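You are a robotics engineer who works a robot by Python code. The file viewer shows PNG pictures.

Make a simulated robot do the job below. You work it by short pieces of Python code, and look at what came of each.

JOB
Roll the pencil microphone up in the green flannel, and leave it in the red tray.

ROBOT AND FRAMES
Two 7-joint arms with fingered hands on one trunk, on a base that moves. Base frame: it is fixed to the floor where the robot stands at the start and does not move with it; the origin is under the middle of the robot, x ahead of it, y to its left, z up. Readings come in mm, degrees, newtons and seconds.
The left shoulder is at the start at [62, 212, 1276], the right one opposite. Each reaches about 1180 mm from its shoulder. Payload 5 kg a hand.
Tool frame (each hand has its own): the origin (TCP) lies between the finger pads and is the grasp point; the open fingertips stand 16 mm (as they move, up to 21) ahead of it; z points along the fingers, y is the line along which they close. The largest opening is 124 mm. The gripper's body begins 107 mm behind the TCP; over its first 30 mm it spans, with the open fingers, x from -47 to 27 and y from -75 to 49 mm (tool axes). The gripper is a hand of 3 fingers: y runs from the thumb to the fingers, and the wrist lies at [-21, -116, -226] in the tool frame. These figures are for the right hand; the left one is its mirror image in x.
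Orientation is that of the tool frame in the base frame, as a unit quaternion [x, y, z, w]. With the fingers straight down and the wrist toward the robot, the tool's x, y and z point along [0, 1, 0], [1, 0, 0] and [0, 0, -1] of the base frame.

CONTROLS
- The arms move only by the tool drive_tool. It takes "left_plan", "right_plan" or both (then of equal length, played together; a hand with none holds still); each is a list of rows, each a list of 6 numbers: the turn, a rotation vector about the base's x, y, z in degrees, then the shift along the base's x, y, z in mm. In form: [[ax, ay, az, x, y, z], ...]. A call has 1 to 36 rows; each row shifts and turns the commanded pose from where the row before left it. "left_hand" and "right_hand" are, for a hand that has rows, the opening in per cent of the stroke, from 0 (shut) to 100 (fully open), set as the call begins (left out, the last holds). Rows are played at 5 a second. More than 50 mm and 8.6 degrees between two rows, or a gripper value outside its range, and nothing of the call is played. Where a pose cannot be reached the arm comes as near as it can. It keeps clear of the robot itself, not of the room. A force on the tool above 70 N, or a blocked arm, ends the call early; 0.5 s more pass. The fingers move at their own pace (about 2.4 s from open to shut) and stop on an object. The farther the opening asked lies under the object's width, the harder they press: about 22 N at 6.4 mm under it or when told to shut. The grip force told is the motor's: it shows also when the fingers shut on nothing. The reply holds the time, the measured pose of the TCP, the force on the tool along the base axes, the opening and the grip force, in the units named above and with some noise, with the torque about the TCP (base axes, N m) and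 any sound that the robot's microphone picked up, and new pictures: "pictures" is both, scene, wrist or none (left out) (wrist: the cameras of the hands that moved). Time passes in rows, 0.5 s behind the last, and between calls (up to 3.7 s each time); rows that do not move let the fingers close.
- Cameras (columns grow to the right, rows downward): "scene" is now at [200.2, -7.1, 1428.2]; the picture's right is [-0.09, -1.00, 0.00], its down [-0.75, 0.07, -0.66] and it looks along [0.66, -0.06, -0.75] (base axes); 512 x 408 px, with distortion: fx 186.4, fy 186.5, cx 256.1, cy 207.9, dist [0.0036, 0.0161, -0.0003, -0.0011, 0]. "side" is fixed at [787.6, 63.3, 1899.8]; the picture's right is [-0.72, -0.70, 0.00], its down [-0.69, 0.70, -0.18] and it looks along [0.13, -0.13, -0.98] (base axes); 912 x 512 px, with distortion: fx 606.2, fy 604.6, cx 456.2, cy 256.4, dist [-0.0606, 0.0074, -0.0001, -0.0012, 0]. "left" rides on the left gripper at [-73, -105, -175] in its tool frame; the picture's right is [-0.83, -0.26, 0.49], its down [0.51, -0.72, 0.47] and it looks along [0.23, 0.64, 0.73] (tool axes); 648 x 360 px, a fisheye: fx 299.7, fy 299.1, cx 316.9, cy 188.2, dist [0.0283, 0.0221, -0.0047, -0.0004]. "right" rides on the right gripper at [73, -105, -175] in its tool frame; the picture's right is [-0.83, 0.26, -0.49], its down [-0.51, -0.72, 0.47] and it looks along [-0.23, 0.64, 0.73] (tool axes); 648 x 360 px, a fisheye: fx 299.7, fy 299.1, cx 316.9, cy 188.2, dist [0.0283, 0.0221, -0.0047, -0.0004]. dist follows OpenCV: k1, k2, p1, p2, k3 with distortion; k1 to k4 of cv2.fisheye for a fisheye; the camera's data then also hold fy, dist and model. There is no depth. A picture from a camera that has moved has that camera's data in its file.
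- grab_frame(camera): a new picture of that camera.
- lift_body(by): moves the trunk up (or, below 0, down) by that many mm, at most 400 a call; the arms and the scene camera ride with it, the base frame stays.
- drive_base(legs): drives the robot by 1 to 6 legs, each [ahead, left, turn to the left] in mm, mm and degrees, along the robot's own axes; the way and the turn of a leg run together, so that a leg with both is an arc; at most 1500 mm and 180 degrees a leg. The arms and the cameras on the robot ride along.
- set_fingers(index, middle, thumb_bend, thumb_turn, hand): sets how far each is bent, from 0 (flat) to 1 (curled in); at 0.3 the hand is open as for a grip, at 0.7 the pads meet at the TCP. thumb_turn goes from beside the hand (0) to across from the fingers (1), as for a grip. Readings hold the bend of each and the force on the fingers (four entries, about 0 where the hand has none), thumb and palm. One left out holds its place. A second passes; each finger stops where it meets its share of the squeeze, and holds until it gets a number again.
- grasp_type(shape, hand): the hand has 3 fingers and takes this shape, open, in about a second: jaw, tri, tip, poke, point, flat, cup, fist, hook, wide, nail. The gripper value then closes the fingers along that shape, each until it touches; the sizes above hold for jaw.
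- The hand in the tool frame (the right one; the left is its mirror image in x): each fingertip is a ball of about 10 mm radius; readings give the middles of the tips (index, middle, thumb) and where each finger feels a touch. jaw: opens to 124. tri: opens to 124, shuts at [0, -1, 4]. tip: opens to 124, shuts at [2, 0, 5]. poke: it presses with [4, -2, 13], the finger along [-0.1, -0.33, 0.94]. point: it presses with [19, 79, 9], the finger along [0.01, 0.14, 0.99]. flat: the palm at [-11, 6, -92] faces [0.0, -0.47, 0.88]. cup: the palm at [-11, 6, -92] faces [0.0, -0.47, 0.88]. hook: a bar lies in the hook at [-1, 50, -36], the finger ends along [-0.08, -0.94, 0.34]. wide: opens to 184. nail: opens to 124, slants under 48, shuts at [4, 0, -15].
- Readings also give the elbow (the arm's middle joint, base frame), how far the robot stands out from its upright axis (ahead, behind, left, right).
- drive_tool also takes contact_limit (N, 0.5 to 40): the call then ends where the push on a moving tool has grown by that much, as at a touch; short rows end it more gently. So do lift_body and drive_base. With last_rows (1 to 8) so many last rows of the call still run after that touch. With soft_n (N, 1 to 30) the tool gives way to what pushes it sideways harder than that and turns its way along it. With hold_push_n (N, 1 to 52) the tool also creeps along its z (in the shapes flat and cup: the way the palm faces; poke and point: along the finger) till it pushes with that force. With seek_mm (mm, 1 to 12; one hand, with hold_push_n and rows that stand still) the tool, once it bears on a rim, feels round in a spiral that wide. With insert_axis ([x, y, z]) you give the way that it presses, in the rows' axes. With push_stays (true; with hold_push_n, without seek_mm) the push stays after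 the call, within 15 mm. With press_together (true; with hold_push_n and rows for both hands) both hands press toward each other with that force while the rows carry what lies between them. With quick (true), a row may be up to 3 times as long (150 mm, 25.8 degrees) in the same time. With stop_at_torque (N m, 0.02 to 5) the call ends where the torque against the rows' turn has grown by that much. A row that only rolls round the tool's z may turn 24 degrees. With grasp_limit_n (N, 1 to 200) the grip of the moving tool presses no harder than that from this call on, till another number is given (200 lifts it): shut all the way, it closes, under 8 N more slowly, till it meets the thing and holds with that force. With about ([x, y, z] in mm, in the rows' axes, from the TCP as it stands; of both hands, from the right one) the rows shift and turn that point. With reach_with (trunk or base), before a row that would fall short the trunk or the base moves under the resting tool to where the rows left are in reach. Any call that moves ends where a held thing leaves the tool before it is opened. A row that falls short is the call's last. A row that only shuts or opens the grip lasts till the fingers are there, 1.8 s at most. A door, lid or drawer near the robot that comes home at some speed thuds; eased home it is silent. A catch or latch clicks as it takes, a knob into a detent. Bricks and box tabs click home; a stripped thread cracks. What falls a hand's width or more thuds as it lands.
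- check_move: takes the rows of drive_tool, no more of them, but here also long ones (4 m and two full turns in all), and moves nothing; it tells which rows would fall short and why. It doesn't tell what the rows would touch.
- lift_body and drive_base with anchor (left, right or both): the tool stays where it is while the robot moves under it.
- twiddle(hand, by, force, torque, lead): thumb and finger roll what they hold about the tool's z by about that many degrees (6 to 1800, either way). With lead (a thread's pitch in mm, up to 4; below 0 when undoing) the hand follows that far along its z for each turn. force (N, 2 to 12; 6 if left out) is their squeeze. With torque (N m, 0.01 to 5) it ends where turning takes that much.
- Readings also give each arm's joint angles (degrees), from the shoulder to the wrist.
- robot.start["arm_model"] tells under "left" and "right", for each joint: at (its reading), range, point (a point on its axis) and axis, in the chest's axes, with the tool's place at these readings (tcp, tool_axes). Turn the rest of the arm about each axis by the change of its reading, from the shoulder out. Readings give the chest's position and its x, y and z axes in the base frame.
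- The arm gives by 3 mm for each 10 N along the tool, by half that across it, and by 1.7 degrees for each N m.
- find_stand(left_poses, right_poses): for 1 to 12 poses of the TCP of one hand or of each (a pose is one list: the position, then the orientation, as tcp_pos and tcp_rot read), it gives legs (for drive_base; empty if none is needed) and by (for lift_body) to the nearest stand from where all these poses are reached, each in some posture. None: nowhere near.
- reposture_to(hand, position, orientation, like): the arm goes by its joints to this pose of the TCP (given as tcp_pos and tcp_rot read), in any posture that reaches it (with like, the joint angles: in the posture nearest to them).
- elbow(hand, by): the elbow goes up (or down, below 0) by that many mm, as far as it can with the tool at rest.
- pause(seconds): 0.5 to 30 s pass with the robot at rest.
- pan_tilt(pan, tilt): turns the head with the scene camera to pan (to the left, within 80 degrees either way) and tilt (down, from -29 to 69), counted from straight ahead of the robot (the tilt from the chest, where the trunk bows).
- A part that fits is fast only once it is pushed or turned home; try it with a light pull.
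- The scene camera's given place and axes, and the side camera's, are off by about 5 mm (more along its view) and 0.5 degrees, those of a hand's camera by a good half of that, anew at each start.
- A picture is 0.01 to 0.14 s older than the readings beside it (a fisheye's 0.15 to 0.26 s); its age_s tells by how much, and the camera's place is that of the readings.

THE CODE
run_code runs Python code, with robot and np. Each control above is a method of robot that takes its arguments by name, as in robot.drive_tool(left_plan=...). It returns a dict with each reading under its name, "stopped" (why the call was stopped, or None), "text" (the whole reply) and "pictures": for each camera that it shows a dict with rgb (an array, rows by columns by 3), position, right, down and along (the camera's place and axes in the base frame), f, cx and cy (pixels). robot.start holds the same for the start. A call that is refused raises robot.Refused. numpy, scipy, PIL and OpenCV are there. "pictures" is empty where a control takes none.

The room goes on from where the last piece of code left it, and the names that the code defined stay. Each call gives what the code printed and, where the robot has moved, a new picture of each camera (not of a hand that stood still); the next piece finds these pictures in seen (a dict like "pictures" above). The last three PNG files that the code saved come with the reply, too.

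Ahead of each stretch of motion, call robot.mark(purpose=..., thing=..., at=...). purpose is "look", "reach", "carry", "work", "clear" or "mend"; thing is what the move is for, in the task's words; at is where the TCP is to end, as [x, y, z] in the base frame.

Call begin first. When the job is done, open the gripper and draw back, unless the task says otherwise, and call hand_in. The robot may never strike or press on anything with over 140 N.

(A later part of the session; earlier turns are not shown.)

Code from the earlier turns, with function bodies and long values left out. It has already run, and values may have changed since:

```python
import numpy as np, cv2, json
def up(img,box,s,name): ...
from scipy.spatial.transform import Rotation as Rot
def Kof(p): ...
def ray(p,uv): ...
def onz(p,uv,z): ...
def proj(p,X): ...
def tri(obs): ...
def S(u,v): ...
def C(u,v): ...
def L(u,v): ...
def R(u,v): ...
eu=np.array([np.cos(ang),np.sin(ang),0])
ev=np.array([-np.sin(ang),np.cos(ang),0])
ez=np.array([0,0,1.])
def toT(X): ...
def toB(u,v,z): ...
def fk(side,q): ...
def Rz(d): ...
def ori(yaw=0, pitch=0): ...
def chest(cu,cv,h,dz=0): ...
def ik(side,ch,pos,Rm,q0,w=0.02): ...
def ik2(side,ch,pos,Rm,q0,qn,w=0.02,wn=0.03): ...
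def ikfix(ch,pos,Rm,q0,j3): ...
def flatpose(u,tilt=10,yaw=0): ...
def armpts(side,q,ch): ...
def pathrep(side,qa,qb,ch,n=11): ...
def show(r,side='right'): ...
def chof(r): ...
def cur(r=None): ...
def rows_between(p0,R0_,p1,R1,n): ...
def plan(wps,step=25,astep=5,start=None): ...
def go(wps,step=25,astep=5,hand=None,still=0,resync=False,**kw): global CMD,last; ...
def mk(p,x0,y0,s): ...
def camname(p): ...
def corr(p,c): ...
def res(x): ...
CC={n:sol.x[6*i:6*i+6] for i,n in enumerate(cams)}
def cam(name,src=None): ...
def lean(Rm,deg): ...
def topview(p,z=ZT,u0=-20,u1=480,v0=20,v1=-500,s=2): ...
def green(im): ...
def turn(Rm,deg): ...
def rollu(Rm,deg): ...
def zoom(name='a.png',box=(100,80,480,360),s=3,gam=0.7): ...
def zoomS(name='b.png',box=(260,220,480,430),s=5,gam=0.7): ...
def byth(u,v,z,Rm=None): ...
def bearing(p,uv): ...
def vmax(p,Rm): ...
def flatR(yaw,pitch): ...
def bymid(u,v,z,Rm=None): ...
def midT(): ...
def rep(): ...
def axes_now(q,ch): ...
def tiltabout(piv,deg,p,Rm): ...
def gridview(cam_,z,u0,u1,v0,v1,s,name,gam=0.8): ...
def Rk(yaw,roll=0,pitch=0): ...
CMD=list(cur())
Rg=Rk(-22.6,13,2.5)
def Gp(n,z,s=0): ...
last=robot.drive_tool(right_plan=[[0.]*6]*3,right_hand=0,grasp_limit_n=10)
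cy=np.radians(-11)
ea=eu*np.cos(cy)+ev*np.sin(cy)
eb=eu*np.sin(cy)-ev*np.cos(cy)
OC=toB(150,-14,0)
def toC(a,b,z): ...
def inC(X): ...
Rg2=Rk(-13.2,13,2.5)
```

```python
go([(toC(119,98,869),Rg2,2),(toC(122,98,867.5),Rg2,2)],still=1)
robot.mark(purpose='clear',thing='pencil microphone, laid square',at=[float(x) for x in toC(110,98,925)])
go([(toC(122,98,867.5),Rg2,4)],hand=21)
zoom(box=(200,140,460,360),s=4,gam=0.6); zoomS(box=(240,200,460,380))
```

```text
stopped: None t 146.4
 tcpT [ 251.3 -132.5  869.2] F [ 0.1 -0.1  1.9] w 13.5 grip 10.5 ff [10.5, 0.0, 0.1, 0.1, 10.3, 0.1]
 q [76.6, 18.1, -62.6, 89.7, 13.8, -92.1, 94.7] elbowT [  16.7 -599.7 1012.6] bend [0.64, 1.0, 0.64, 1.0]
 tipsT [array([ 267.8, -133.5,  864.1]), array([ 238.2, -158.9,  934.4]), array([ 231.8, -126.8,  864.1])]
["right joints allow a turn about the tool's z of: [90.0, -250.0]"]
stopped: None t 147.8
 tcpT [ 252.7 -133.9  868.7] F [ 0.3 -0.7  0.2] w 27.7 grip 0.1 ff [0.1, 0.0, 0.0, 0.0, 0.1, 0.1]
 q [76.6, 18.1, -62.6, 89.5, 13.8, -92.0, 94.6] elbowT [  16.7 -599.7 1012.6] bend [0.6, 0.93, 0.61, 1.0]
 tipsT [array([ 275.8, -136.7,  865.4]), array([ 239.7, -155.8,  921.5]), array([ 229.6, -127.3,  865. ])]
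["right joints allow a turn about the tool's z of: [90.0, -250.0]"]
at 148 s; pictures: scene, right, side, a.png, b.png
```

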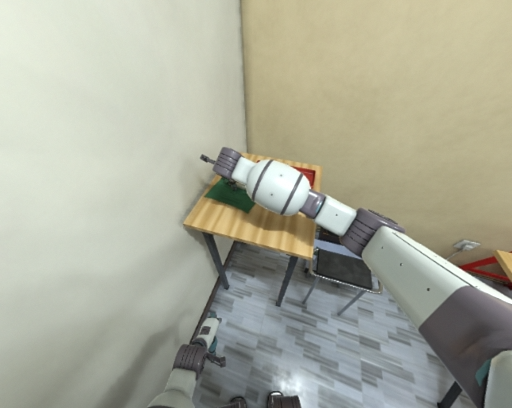

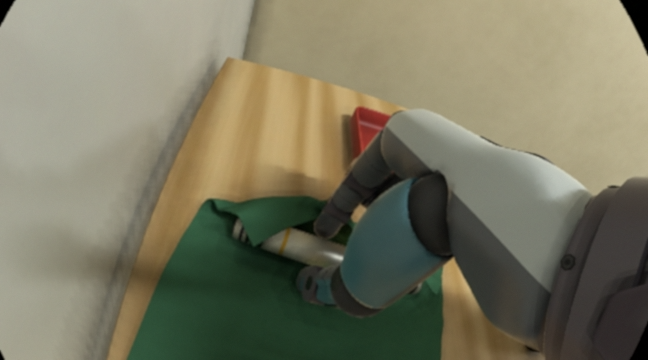

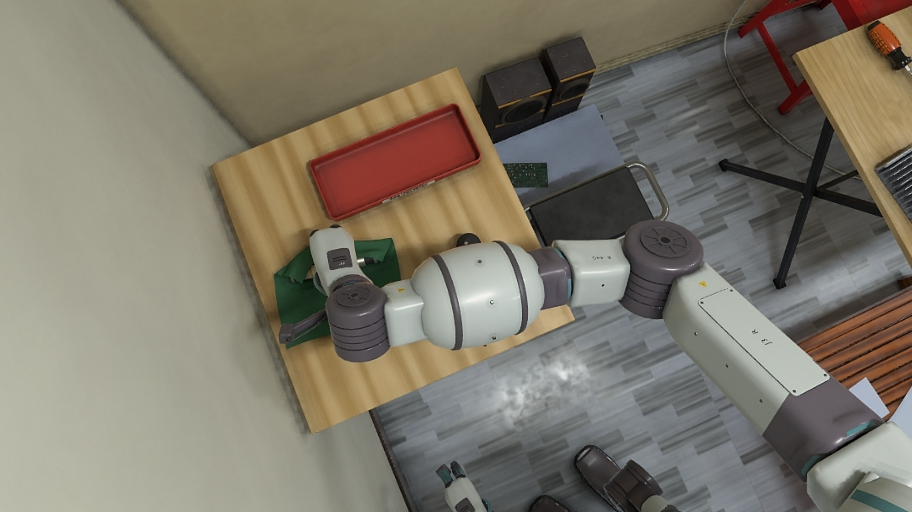

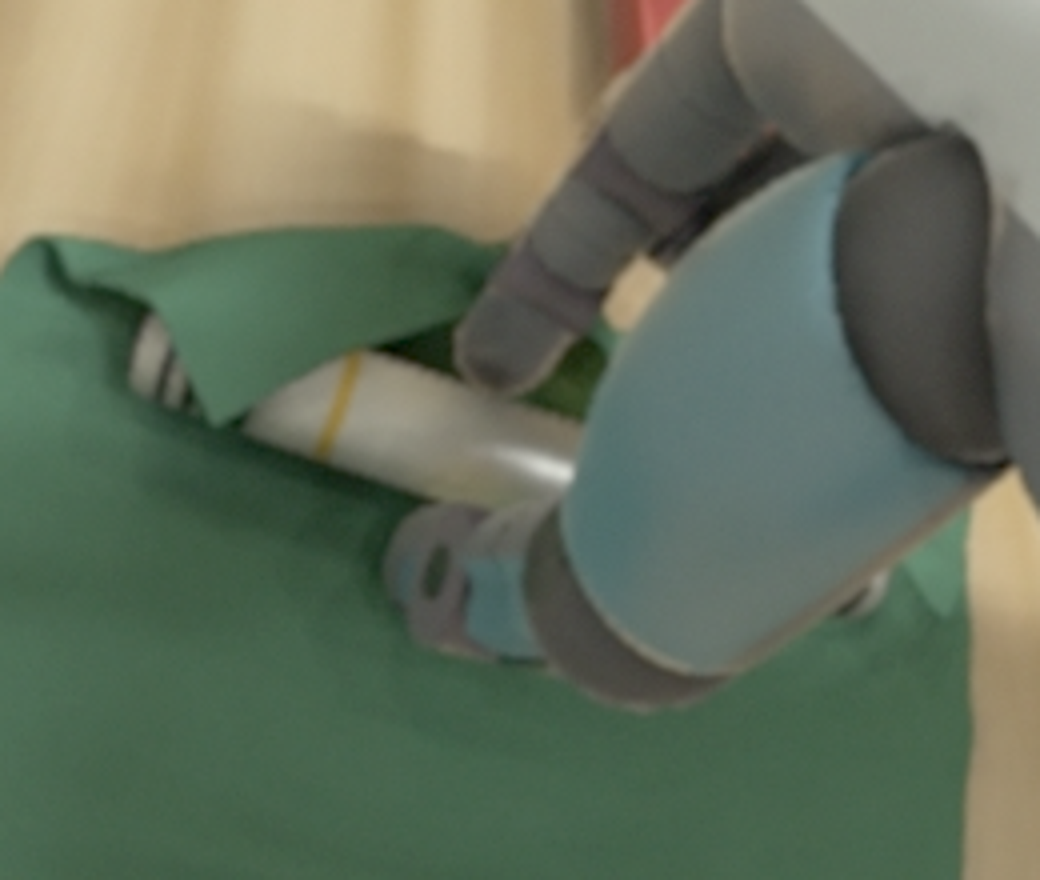

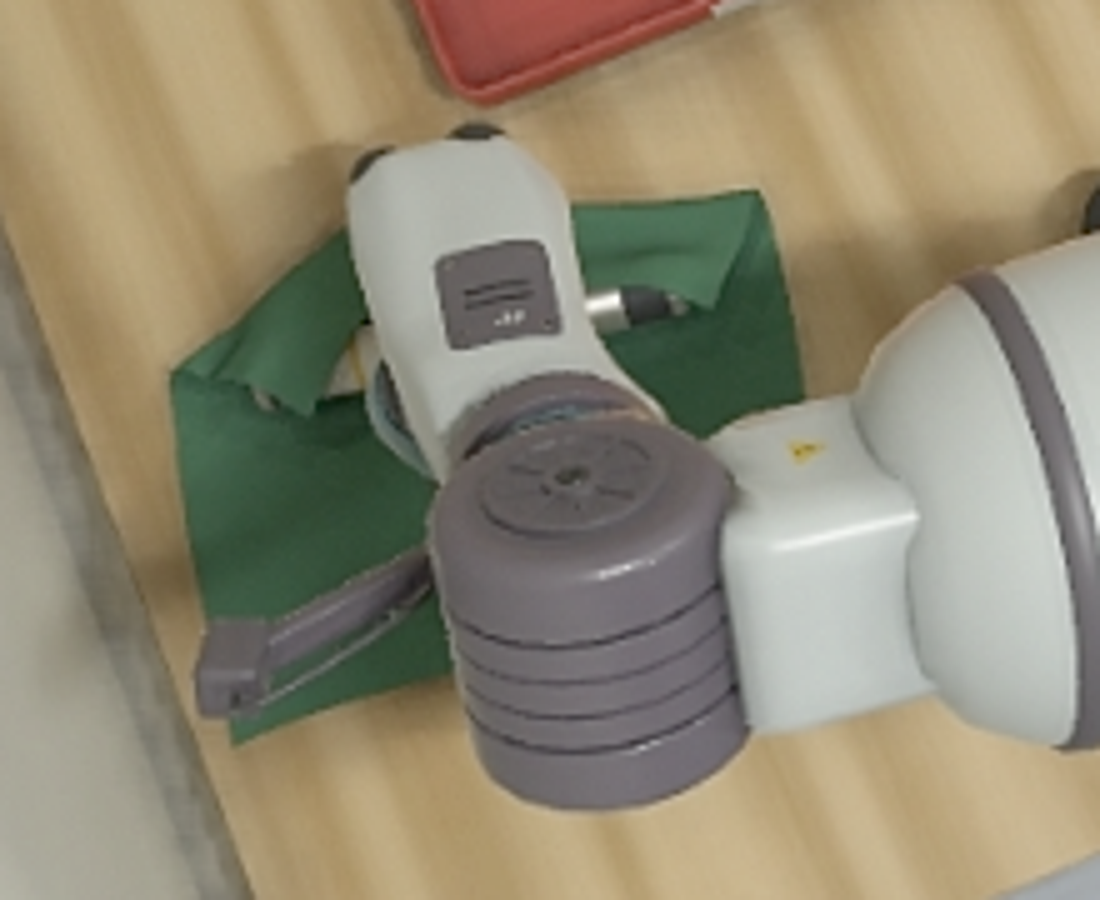

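```python
wps=[(toC(122,98,879),Rg2,2),(toC(117,98,888),Rg2,1),(toC(106,98,896),Rg2,1),(toC(80,100,915),Rk(-5,10,3),2),(toC(60,105,935),Rk(10,6,3),3)]
rows,_=plan(wps); c=robot.check_move(right_plan=rows)['text']; print(c,[vmax(w[0],w[1]) for w in wps])
if c.startswith('every'):
    go(wps,still=1)
    zoom(box=(180,110,440,330),s=4,gam=0.6); zoomS(box=(240,200,460,380)); gridview(SC,863,100,340,0,-270,4,'c.png')
```

```text
every row is in reach
right fingertips at the last pose, as now bent (base frame): [[1036.0, 118.0, 932.0], [1001.0, 105.0, 990.0], [990.0, 126.0, 931.0]] [-62, -61, -59, -60, -80]
stopped: None t 150.3
 tcpT [ 190.8 -127.4  935.3] F [-0.   0.1 -0.4] w 27.7 grip 0.1 ff [0.0, 0.1, 0.0, 0.1, 0.0, 0.1]
 q [81.3, 22.0, -64.8, 101.0, 23.0, -91.7, 76.7] elbowT [  42.9 -625.7 1047.8] bend [0.6, 0.93, 0.61, 1.0]
 tipsT [array([ 213.2, -121.2,  932.1]), array([ 185.5, -146.3,  990.5]), array([ 167. , -130.9,  931.1])]
["right joints allow a turn about the tool's z of: [100.0, -240.0]"]
at 150 s; pictures: scene, right, side, a.png, b.png, c.png
```

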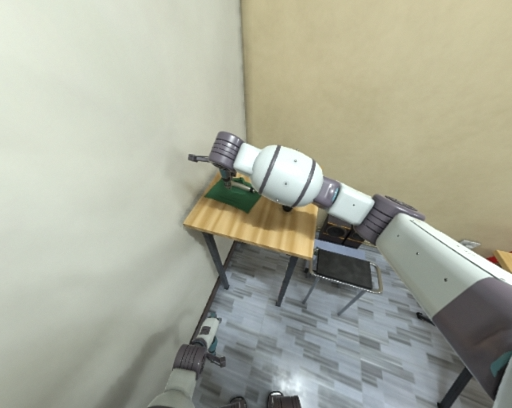

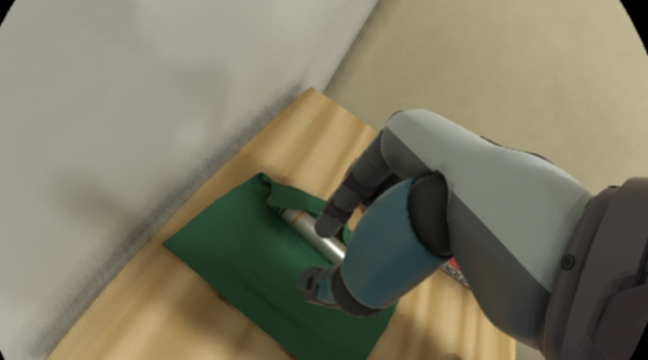

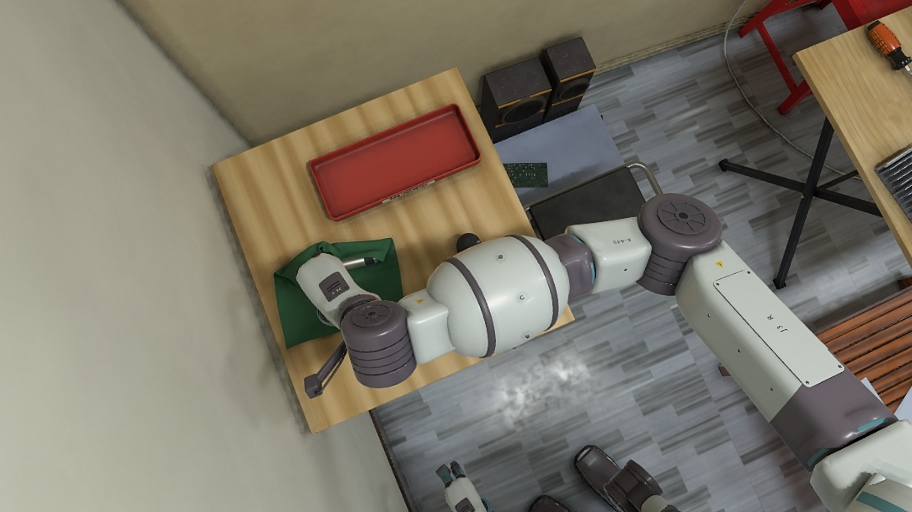

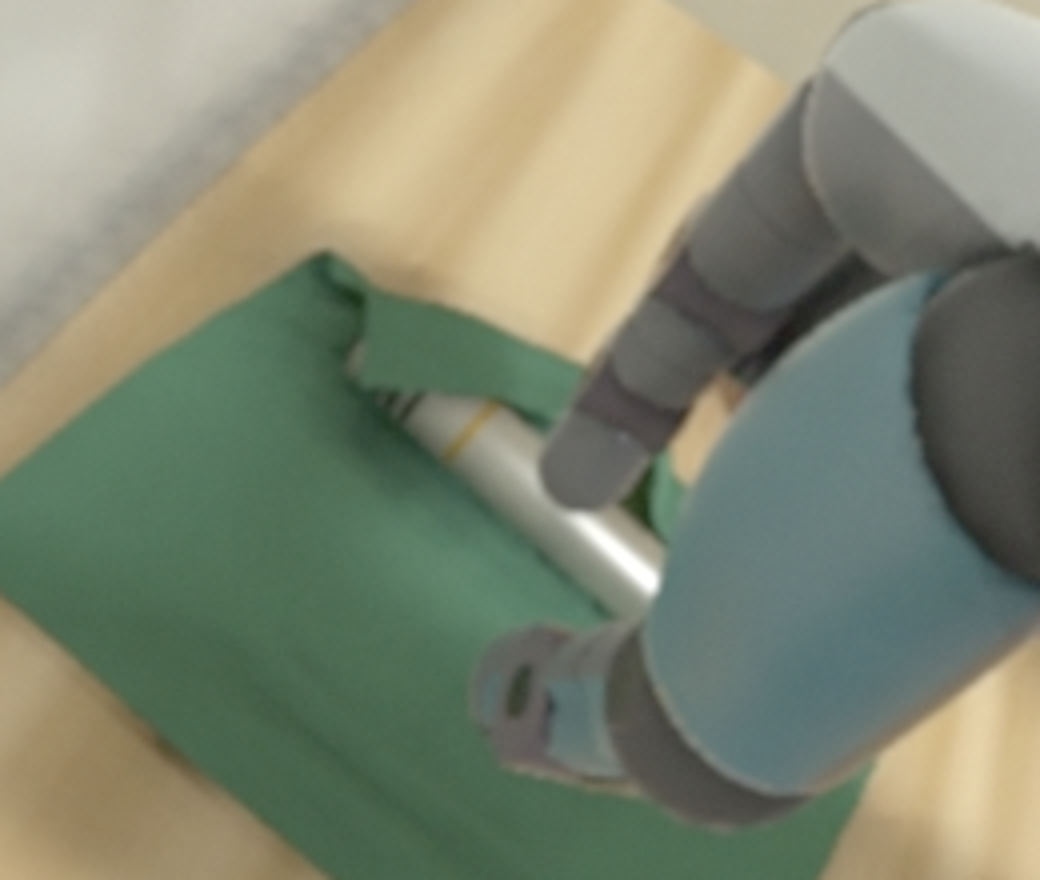

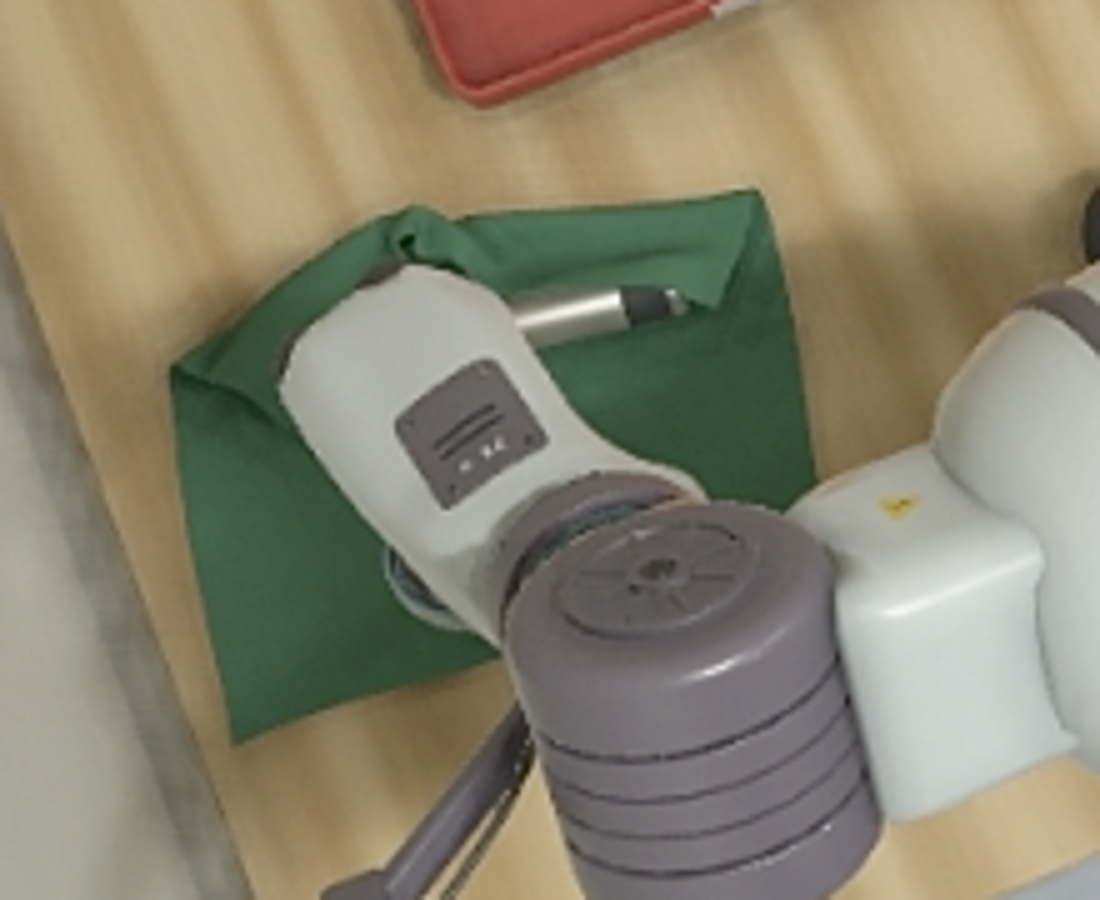

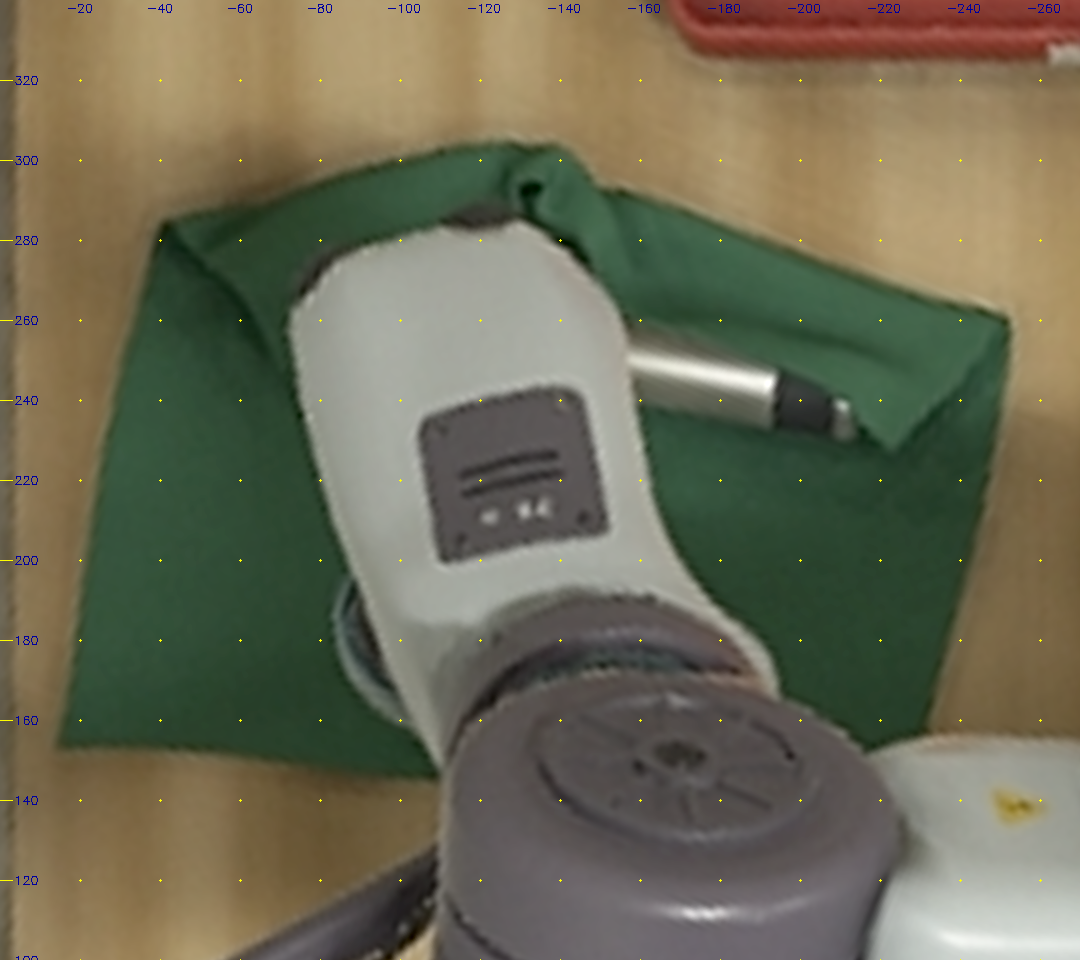

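```python
S_old=SC
Rq=ori(79,2.5)
robot.mark(purpose='reach',thing="green flannel, pleat in the flap's middle",at=[float(x) for x in toB(281,-137,882)])
wps=[(toB(230,-140,935),ori(45,2.5),7),(toB(268,-145,922),Rq,7)]
rows,_=plan(wps); c=robot.check_move(right_plan=rows)['text']; print(c,[vmax(w[0],w[1]) for w in wps])
if c.startswith('every'):
    go(wps,hand=30,still=1)
    zoom(box=(200,140,460,360),s=4,gam=0.6); zoomS(box=(240,200,460,380)); gridview(SC,863,100,340,0,-270,4,'c.png')
```

```text
every row is in reach
right fingertips at the last pose, as now bent (base frame): [[1091.0, 96.0, 918.0], [1086.0, 63.0, 979.0], [1067.0, 56.0, 918.0]] [-75, -78]
stopped: None t 153.8
 tcpT [ 268.6 -143.7  921.2] F [-0.7  0.1  0.4] w 34.2 grip 0.0 ff [0.0, 0.1, 0.0, 0.1, 0.1, 0.0]
 q [88.1, 28.5, -65.6, 80.1, 74.4, -57.8, -13.0] elbowT [  66.5 -668.4 1102.4] bend [0.57, 0.93, 0.6, 1.0]
 tipsT [array([ 273.1, -116.4,  917.7]), array([ 279.5, -153.2,  977.4]), array([ 264.3, -172.1,  916.6])]
["right joints allow a turn about the tool's z of: [190.0, -100.0]"]
at 154 s; pictures: scene, right, side, a.png, b.png, c.png
```

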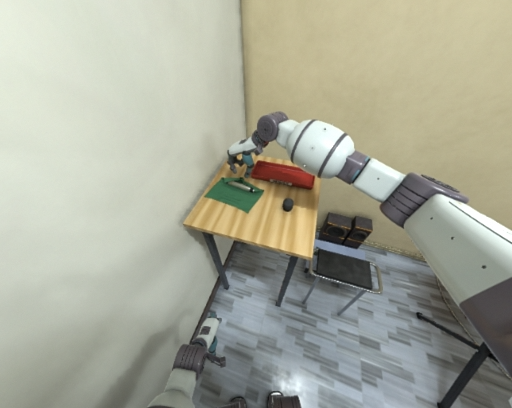

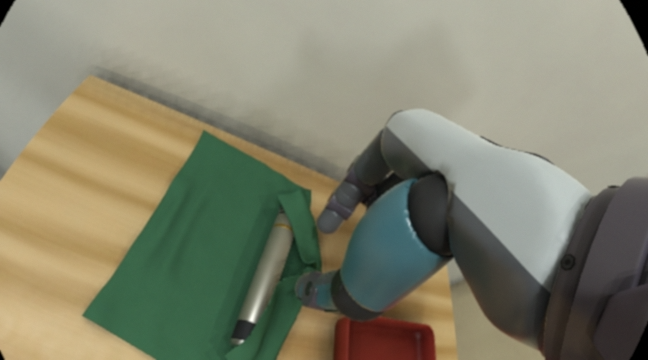

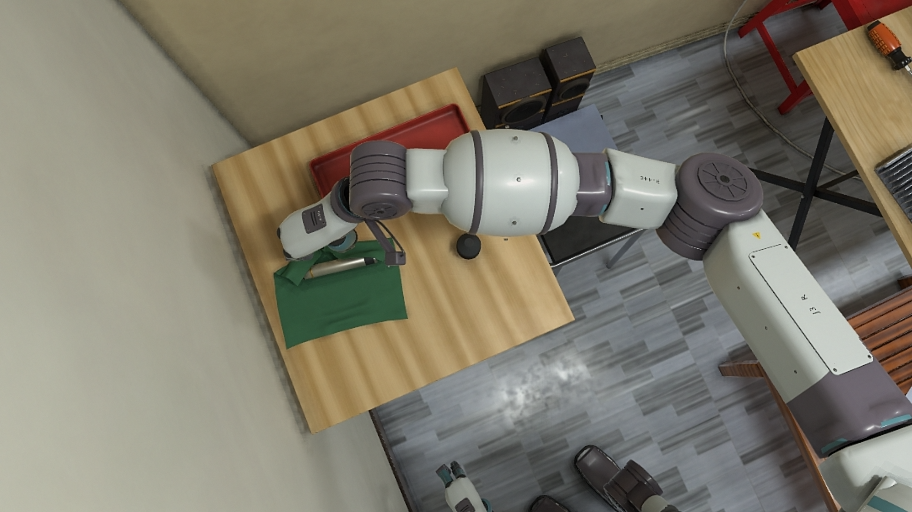

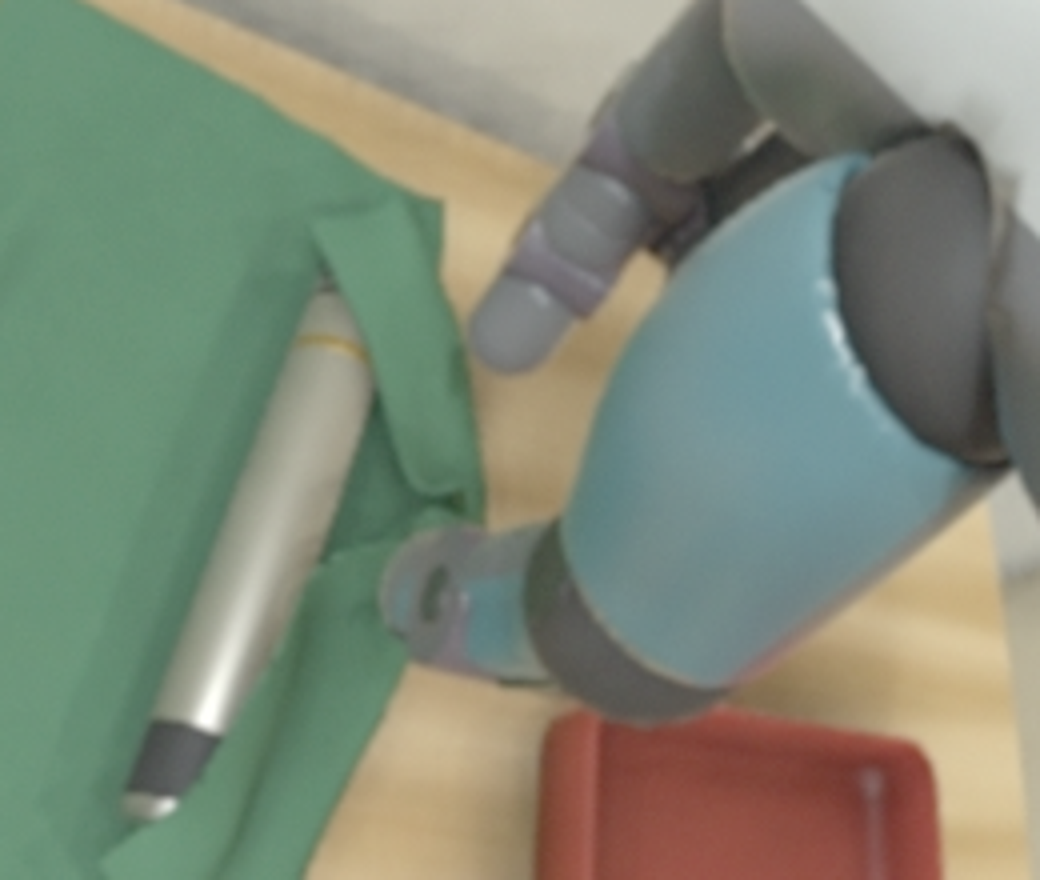

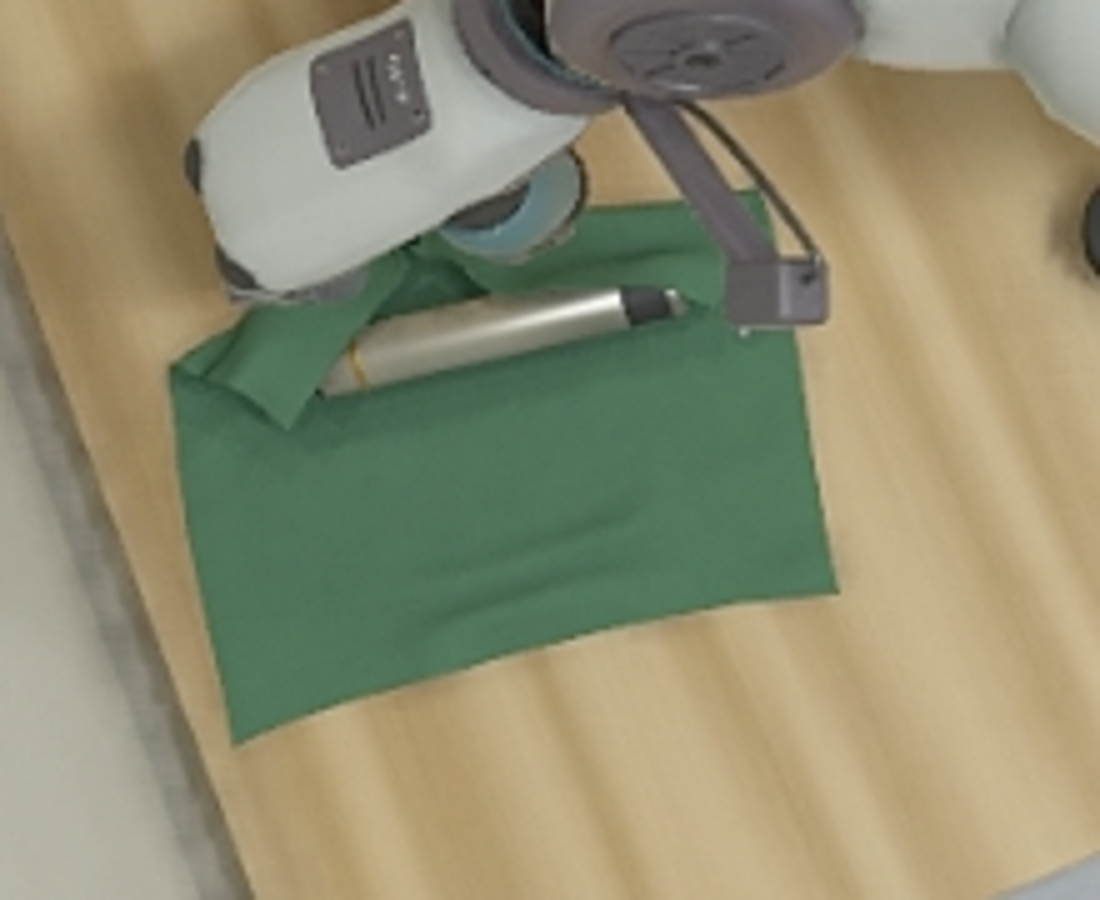

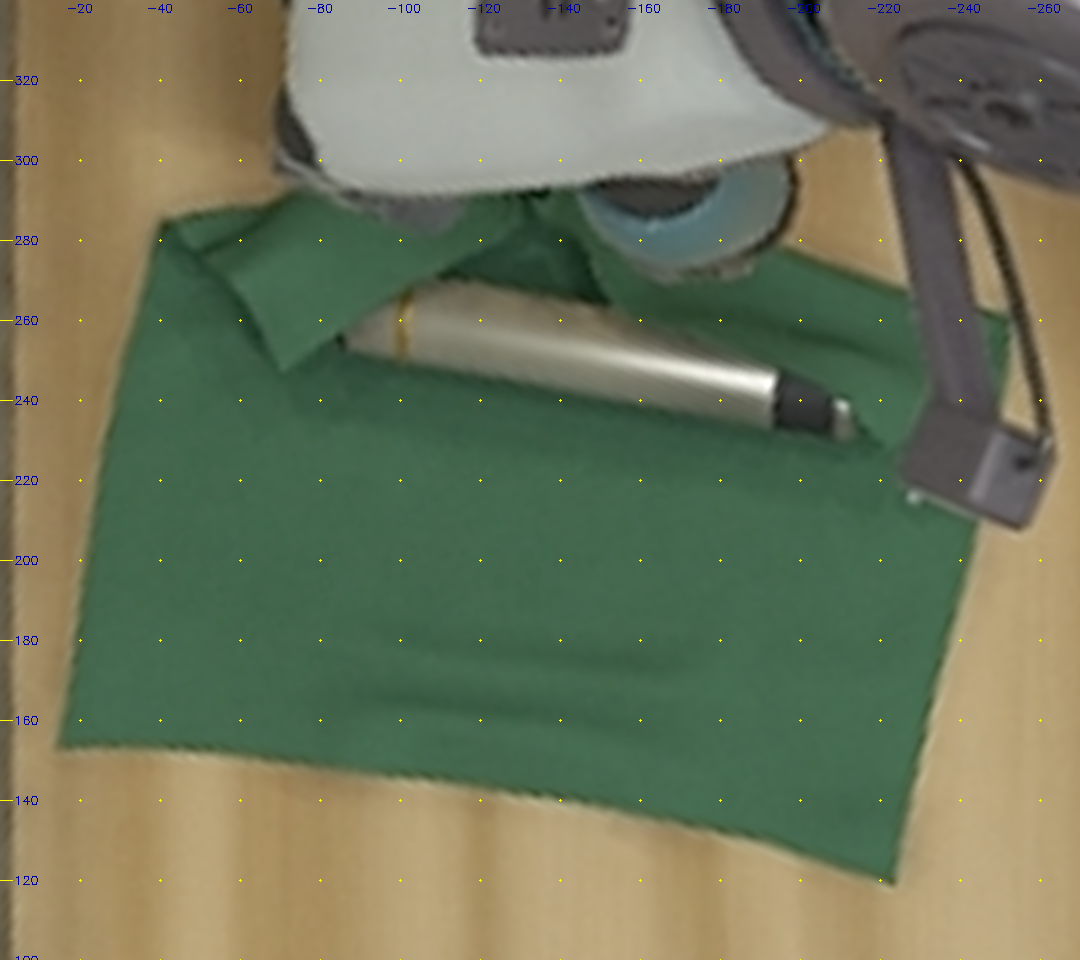

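```python
zoom(box=(270,230,350,310),s=12,gam=0.7)
up((255*(S_old['rgb']/255.)**0.7).astype(np.uint8),(300,230,350,270),20,'b.png')
im=robot.grab_frame(camera='scene')['pictures']['scene']; up(im['rgb'],(200,150,280,215),12,'c.png')
Rr=mk(RC,200,140,4); Ss=mk(S_old,240,200,5)
for nm,a,b in [('apex',(465,498),(408,238)),('neck L',(422,490),(398,256))]:
    X,e=tri([Rr(*a),Ss(*b)]); print(nm,toT(X),inC(X),e)
for nm,a in [('gold',(337,350)),('black',(187,735))]: print(nm,inC(onz(*Rr(*a),863.5)))
```

```text
apex [ 289.9 -134.5  874.1] [160.3  91.6 874.1] [0.5, 0.5]
neck L [ 290.2 -125.9  853.6] [158.9  83.1 853.6] [1.5, 1.5]
gold [123.4  65.6 863.5]
black [122.5 162.  863.5]
at 154 s; pictures: a.png, b.png, c.png
```

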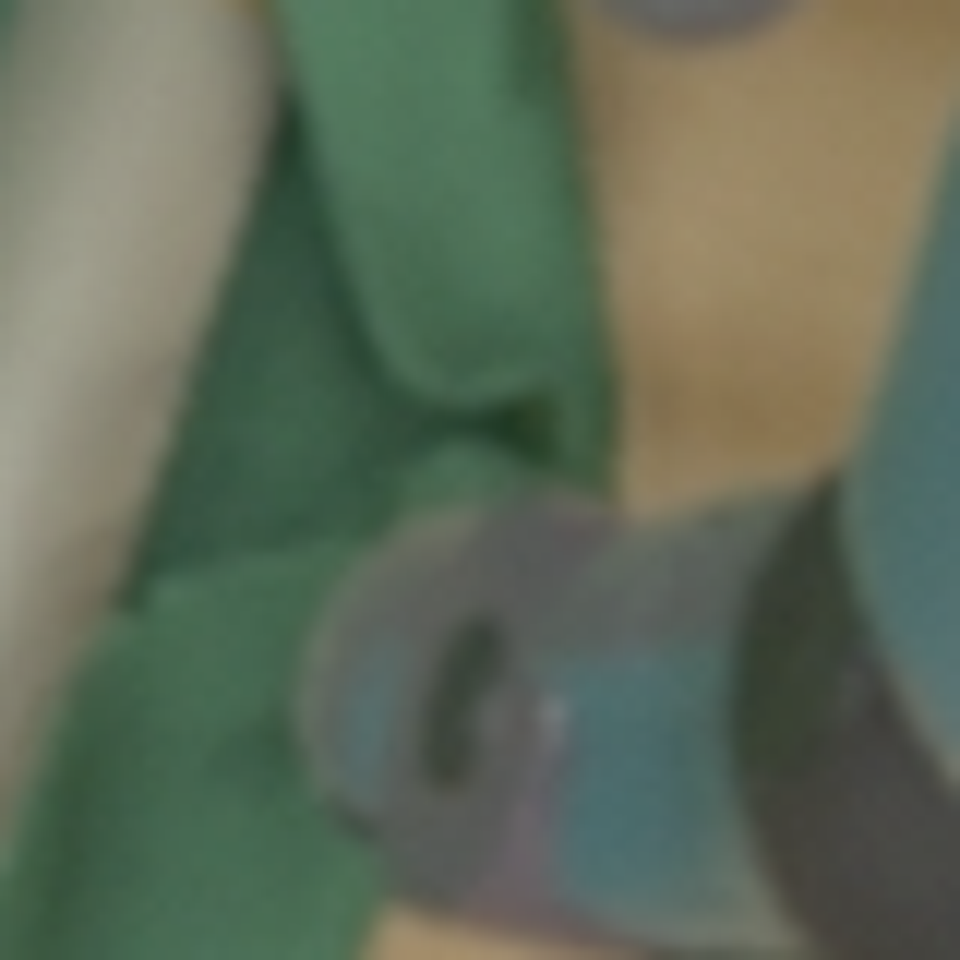

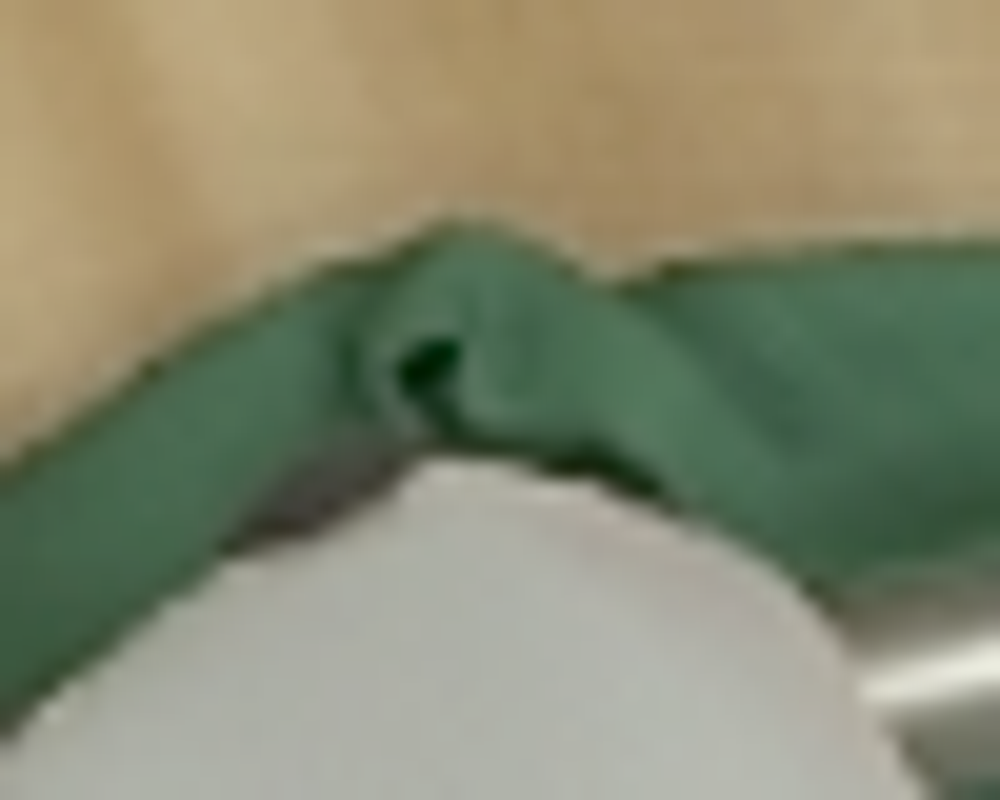

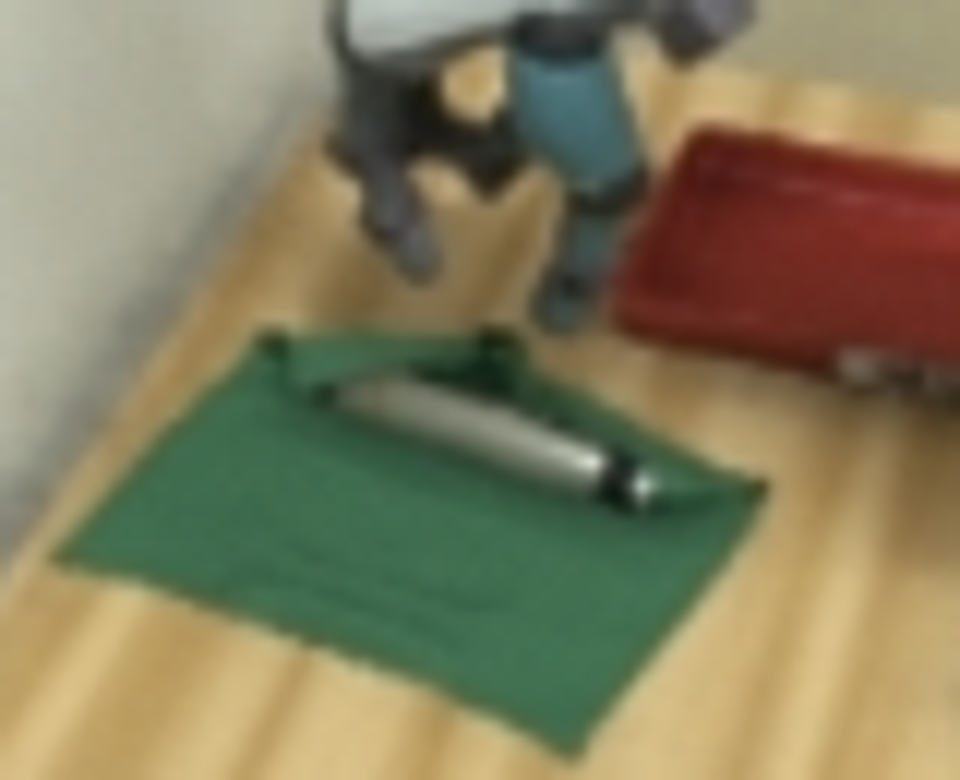

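```python
SCN=corr(im,CC['scene']) if 'scene' in CC else im
def shifted(c,d):
    q=dict(c); q['position']=np.array(c['position'])+d; return q
Rr=mk(RC,270,230,12); Cs=mk(SCN,200,150,12)
# check points for bias: black band start, cloth corners
Rr0=mk(RC,200,140,4); S1=mk(SC,240,200,5)
print('black: wrist',toT(onz(*Rr0(187,735),863.5)),'side',toT(onz(*S1(625,310),863.5)),'scene',toT(onz(*Cs(607,478),863.5)))
db=onz(*Rr0(187,735),863.5)-onz(*S1(625,310),863.5); dc=onz(*Rr0(187,735),863.5)-onz(*Cs(607,478),863.5)
Ss=mk(shifted(S_old,db),300,230,20); Cs=mk(shifted(SCN,dc),200,150,12)
for nm,o in [('hole',[Rr(535,425),Ss(428,365),Cs(492,345)]),('hole ws',[Rr(535,425),Ss(428,365)]),('hole wc',[Rr(535,425),Cs(492,345)]),('hole sc',[Ss(428,365),Cs(492,345)]),('apex',[Rr(565,420),Ss(425,328),Cs(492,330)])]:
    X,e=tri(o); print(nm,toT(X),inC(X),e)
print(last['right_fingertips'])
```

```text
black: wrist [ 239.3 -196.4  863.5] side [ 239.1 -193.5  863.5] scene [ 237.7 -198.   863.5]
hole [ 289.7 -135.1  871.1] [160.2  92.2 871.1] [1.0, 1.8, 0.8]
hole ws [ 288.7 -136.3  874.4] [159.5  93.6 874.4] [1.2, 1.2]
hole wc [ 289.5 -134.1  870.7] [159.9  91.3 870.7] [0.2, 0.2]
hole sc [ 290.5 -135.3  870.1] [161.1  92.2 870.1] [1.2, 1.2]
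apex [ 290.1 -136.3  877.5] [160.9  93.3 877.5] [1.6, 2.7, 1.6]
[[0.9, 27.4, 4.8], [-12.3, -4.5, -56.5], [-1.4, -28.9, 3.2]]
at 154 s; pictures: none, as the robot has not moved
```

```python
def leanb(Rm,deg): return Rot.from_rotvec(eb*np.radians(deg)).as_matrix()@Rm
TP=np.array([0.5,-0.5,4.5])
def bytip(a,b,z,Rm): return toC(a,b,z)-Rm@TP
wps=[(bytip(160,93,895,Rq),Rq,3),(bytip(161.5,92.5,880,Rq),Rq,2),(bytip(162,92.5,871,Rq),Rq,2)]
pull=[(bytip(158,93,880,leanb(Rq,4)),leanb(Rq,4),1),(bytip(148,94,888,leanb(Rq,11)),leanb(Rq,11),2),(bytip(133,95,893,leanb(Rq,20)),leanb(Rq,20),2),(bytip(117,96,893,leanb(Rq,28)),leanb(Rq,28),2),(bytip(103,97,886,leanb(Rq,35)),leanb(Rq,35),2),(bytip(95,97,877,leanb(Rq,40)),leanb(Rq,40),2)]
rows,_=plan(wps+pull); c=robot.check_move(right_plan=rows)['text']; print(c,[vmax(w[0],w[1]) for w in wps+pull])
if c.startswith('every'):
    go(wps,hand=18,still=1)
    zoom(box=(220,170,400,350),s=5,gam=0.6)
    im=robot.grab_frame(camera='scene')['pictures']['scene']; up(im['rgb'],(200,150,280,215),12,'c.png')
```

```text
every row is in reach
right fingertips at the last pose, as now bent (base frame): [[1062.0, 133.0, 877.0], [1018.0, 118.0, 931.0], [1032.0, 84.0, 878.0]] [-69, -68, -68, -67, -64, -60, -56, -53, -51]
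stopped: None t 155.6
 tcpT [ 292.8 -134.5  875.8] F [ 0.  -0.3  0. ] w 21.8 grip 0.1 ff [0.0, 0.0, 0.1, 0.0, 0.0, 0.0]
 q [86.2, 25.3, -65.3, 72.4, 75.1, -55.1, -18.9] elbowT [  62.2 -644.2 1087.6] bend [0.62, 0.93, 0.63, 1.0]
 tipsT [array([ 295.4, -113.3,  871.7]), array([ 304.7, -144.3,  933.5]), array([ 289.1, -155.6,  871. ])]
["right joints allow a turn about the tool's z of: [180.0, -70.0]"]
at 156 s; pictures: scene, right, side, a.png, c.png
```

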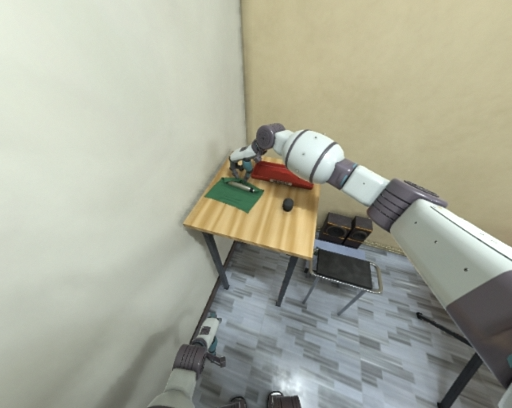

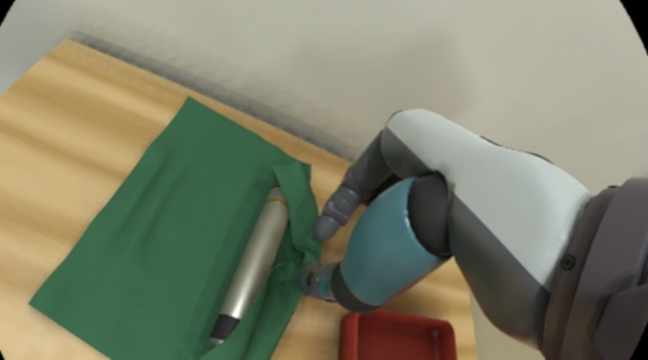

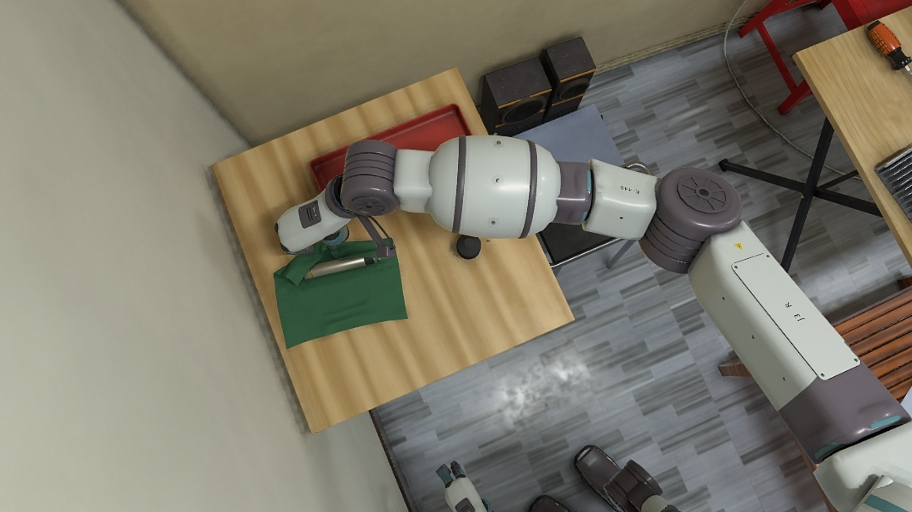

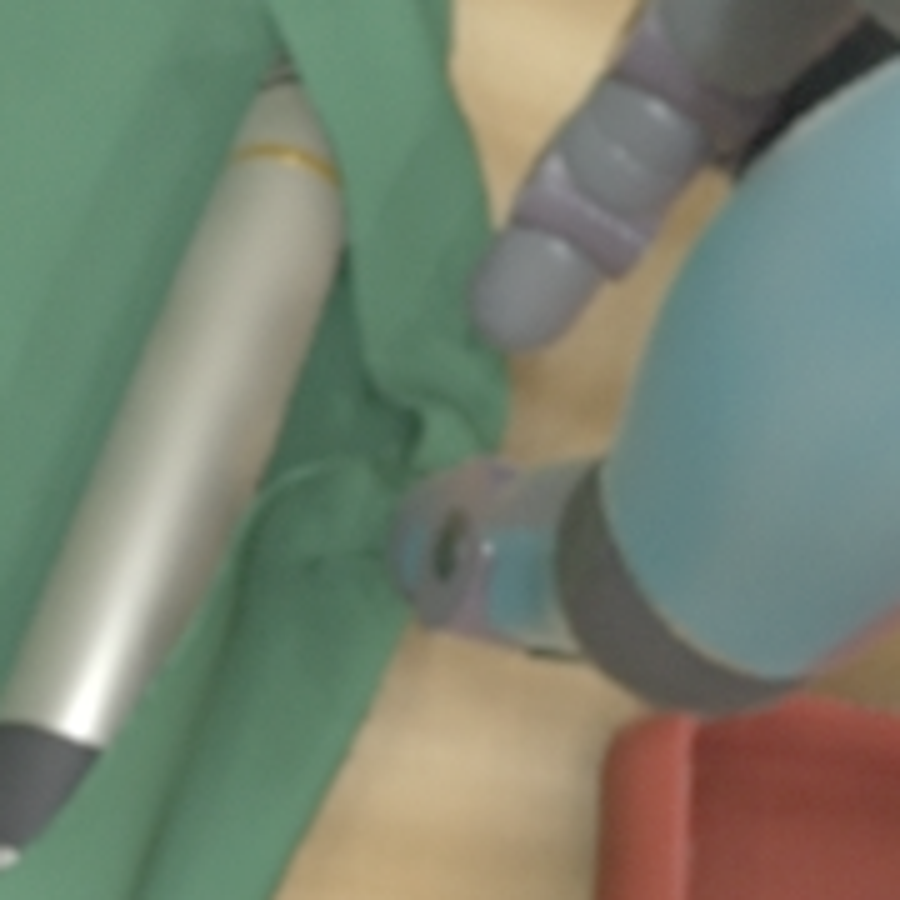

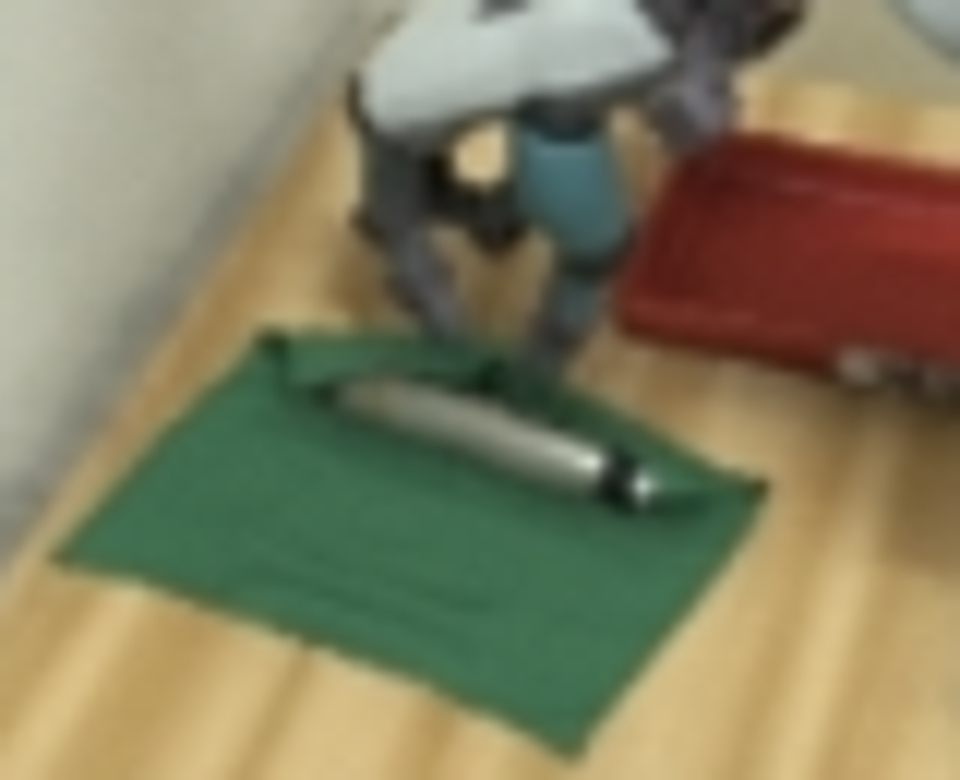

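```python
SCN=corr(im,CC['scene']); Cs=mk(shifted(SCN,dc),200,150,12); Rr=mk(RC,220,170,5)
X,e=tri([Rr(418,412),Cs(492,368)]); print(toT(X),inC(X),e)
for z in (858,862,866,870,874): print(z,inC(onz(*Rr(418,412),z)),inC(onz(*Rr(460,440),z)),inC(onz(*Rr(508,400),z)))
p,Rm=cur()
for t in last['right_fingertips']:
    X=p+Rm@np.array(t); print(inC(X),(proj(RC,X)[0]-[220,170])*5)
for a in (150,155,160):
  for z in (862,866,870): print(a,z,(proj(RC,toC(a,92,z))[0]-[220,170])*5)
```

```text
[ 284.2 -136.3  863.6] [155.   94.4 863.6] [0.6, 0.6]
858 [157.   91.6 858. ] [164.9  92.6 858. ] [170.8  82.  858. ]
862 [155.6  94.  862. ] [163.2  95.  862. ] [169.   84.6 862. ]
866 [154.1  96.5 866. ] [161.6  97.5 866. ] [167.3  87.3 866. ]
870 [152.6  99.  870. ] [159.9  99.9 870. ] [165.5  90.  870. ]
874 [151.2 101.5 874. ] [158.3 102.4 874. ] [163.7  92.7 874. ]
[161.6  69.7 871.7] [520.1 273.9]
[176.7  98.4 933.5] [851.2 299.7]
[163.5 112.4 871. ] [461.7 522.2]
150 862 [387.6 381.8]
150 866 [400.2 371.9]
150 870 [413.  361.7]
155 862 [416.4 396.9]
155 866 [429.2 387.3]
155 870 [442.5 377.3]
160 862 [444.8 411.8]
160 866 [458.  402.4]
160 870 [471.5 392.7]
at 156 s; pictures: none, as the robot has not moved
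```

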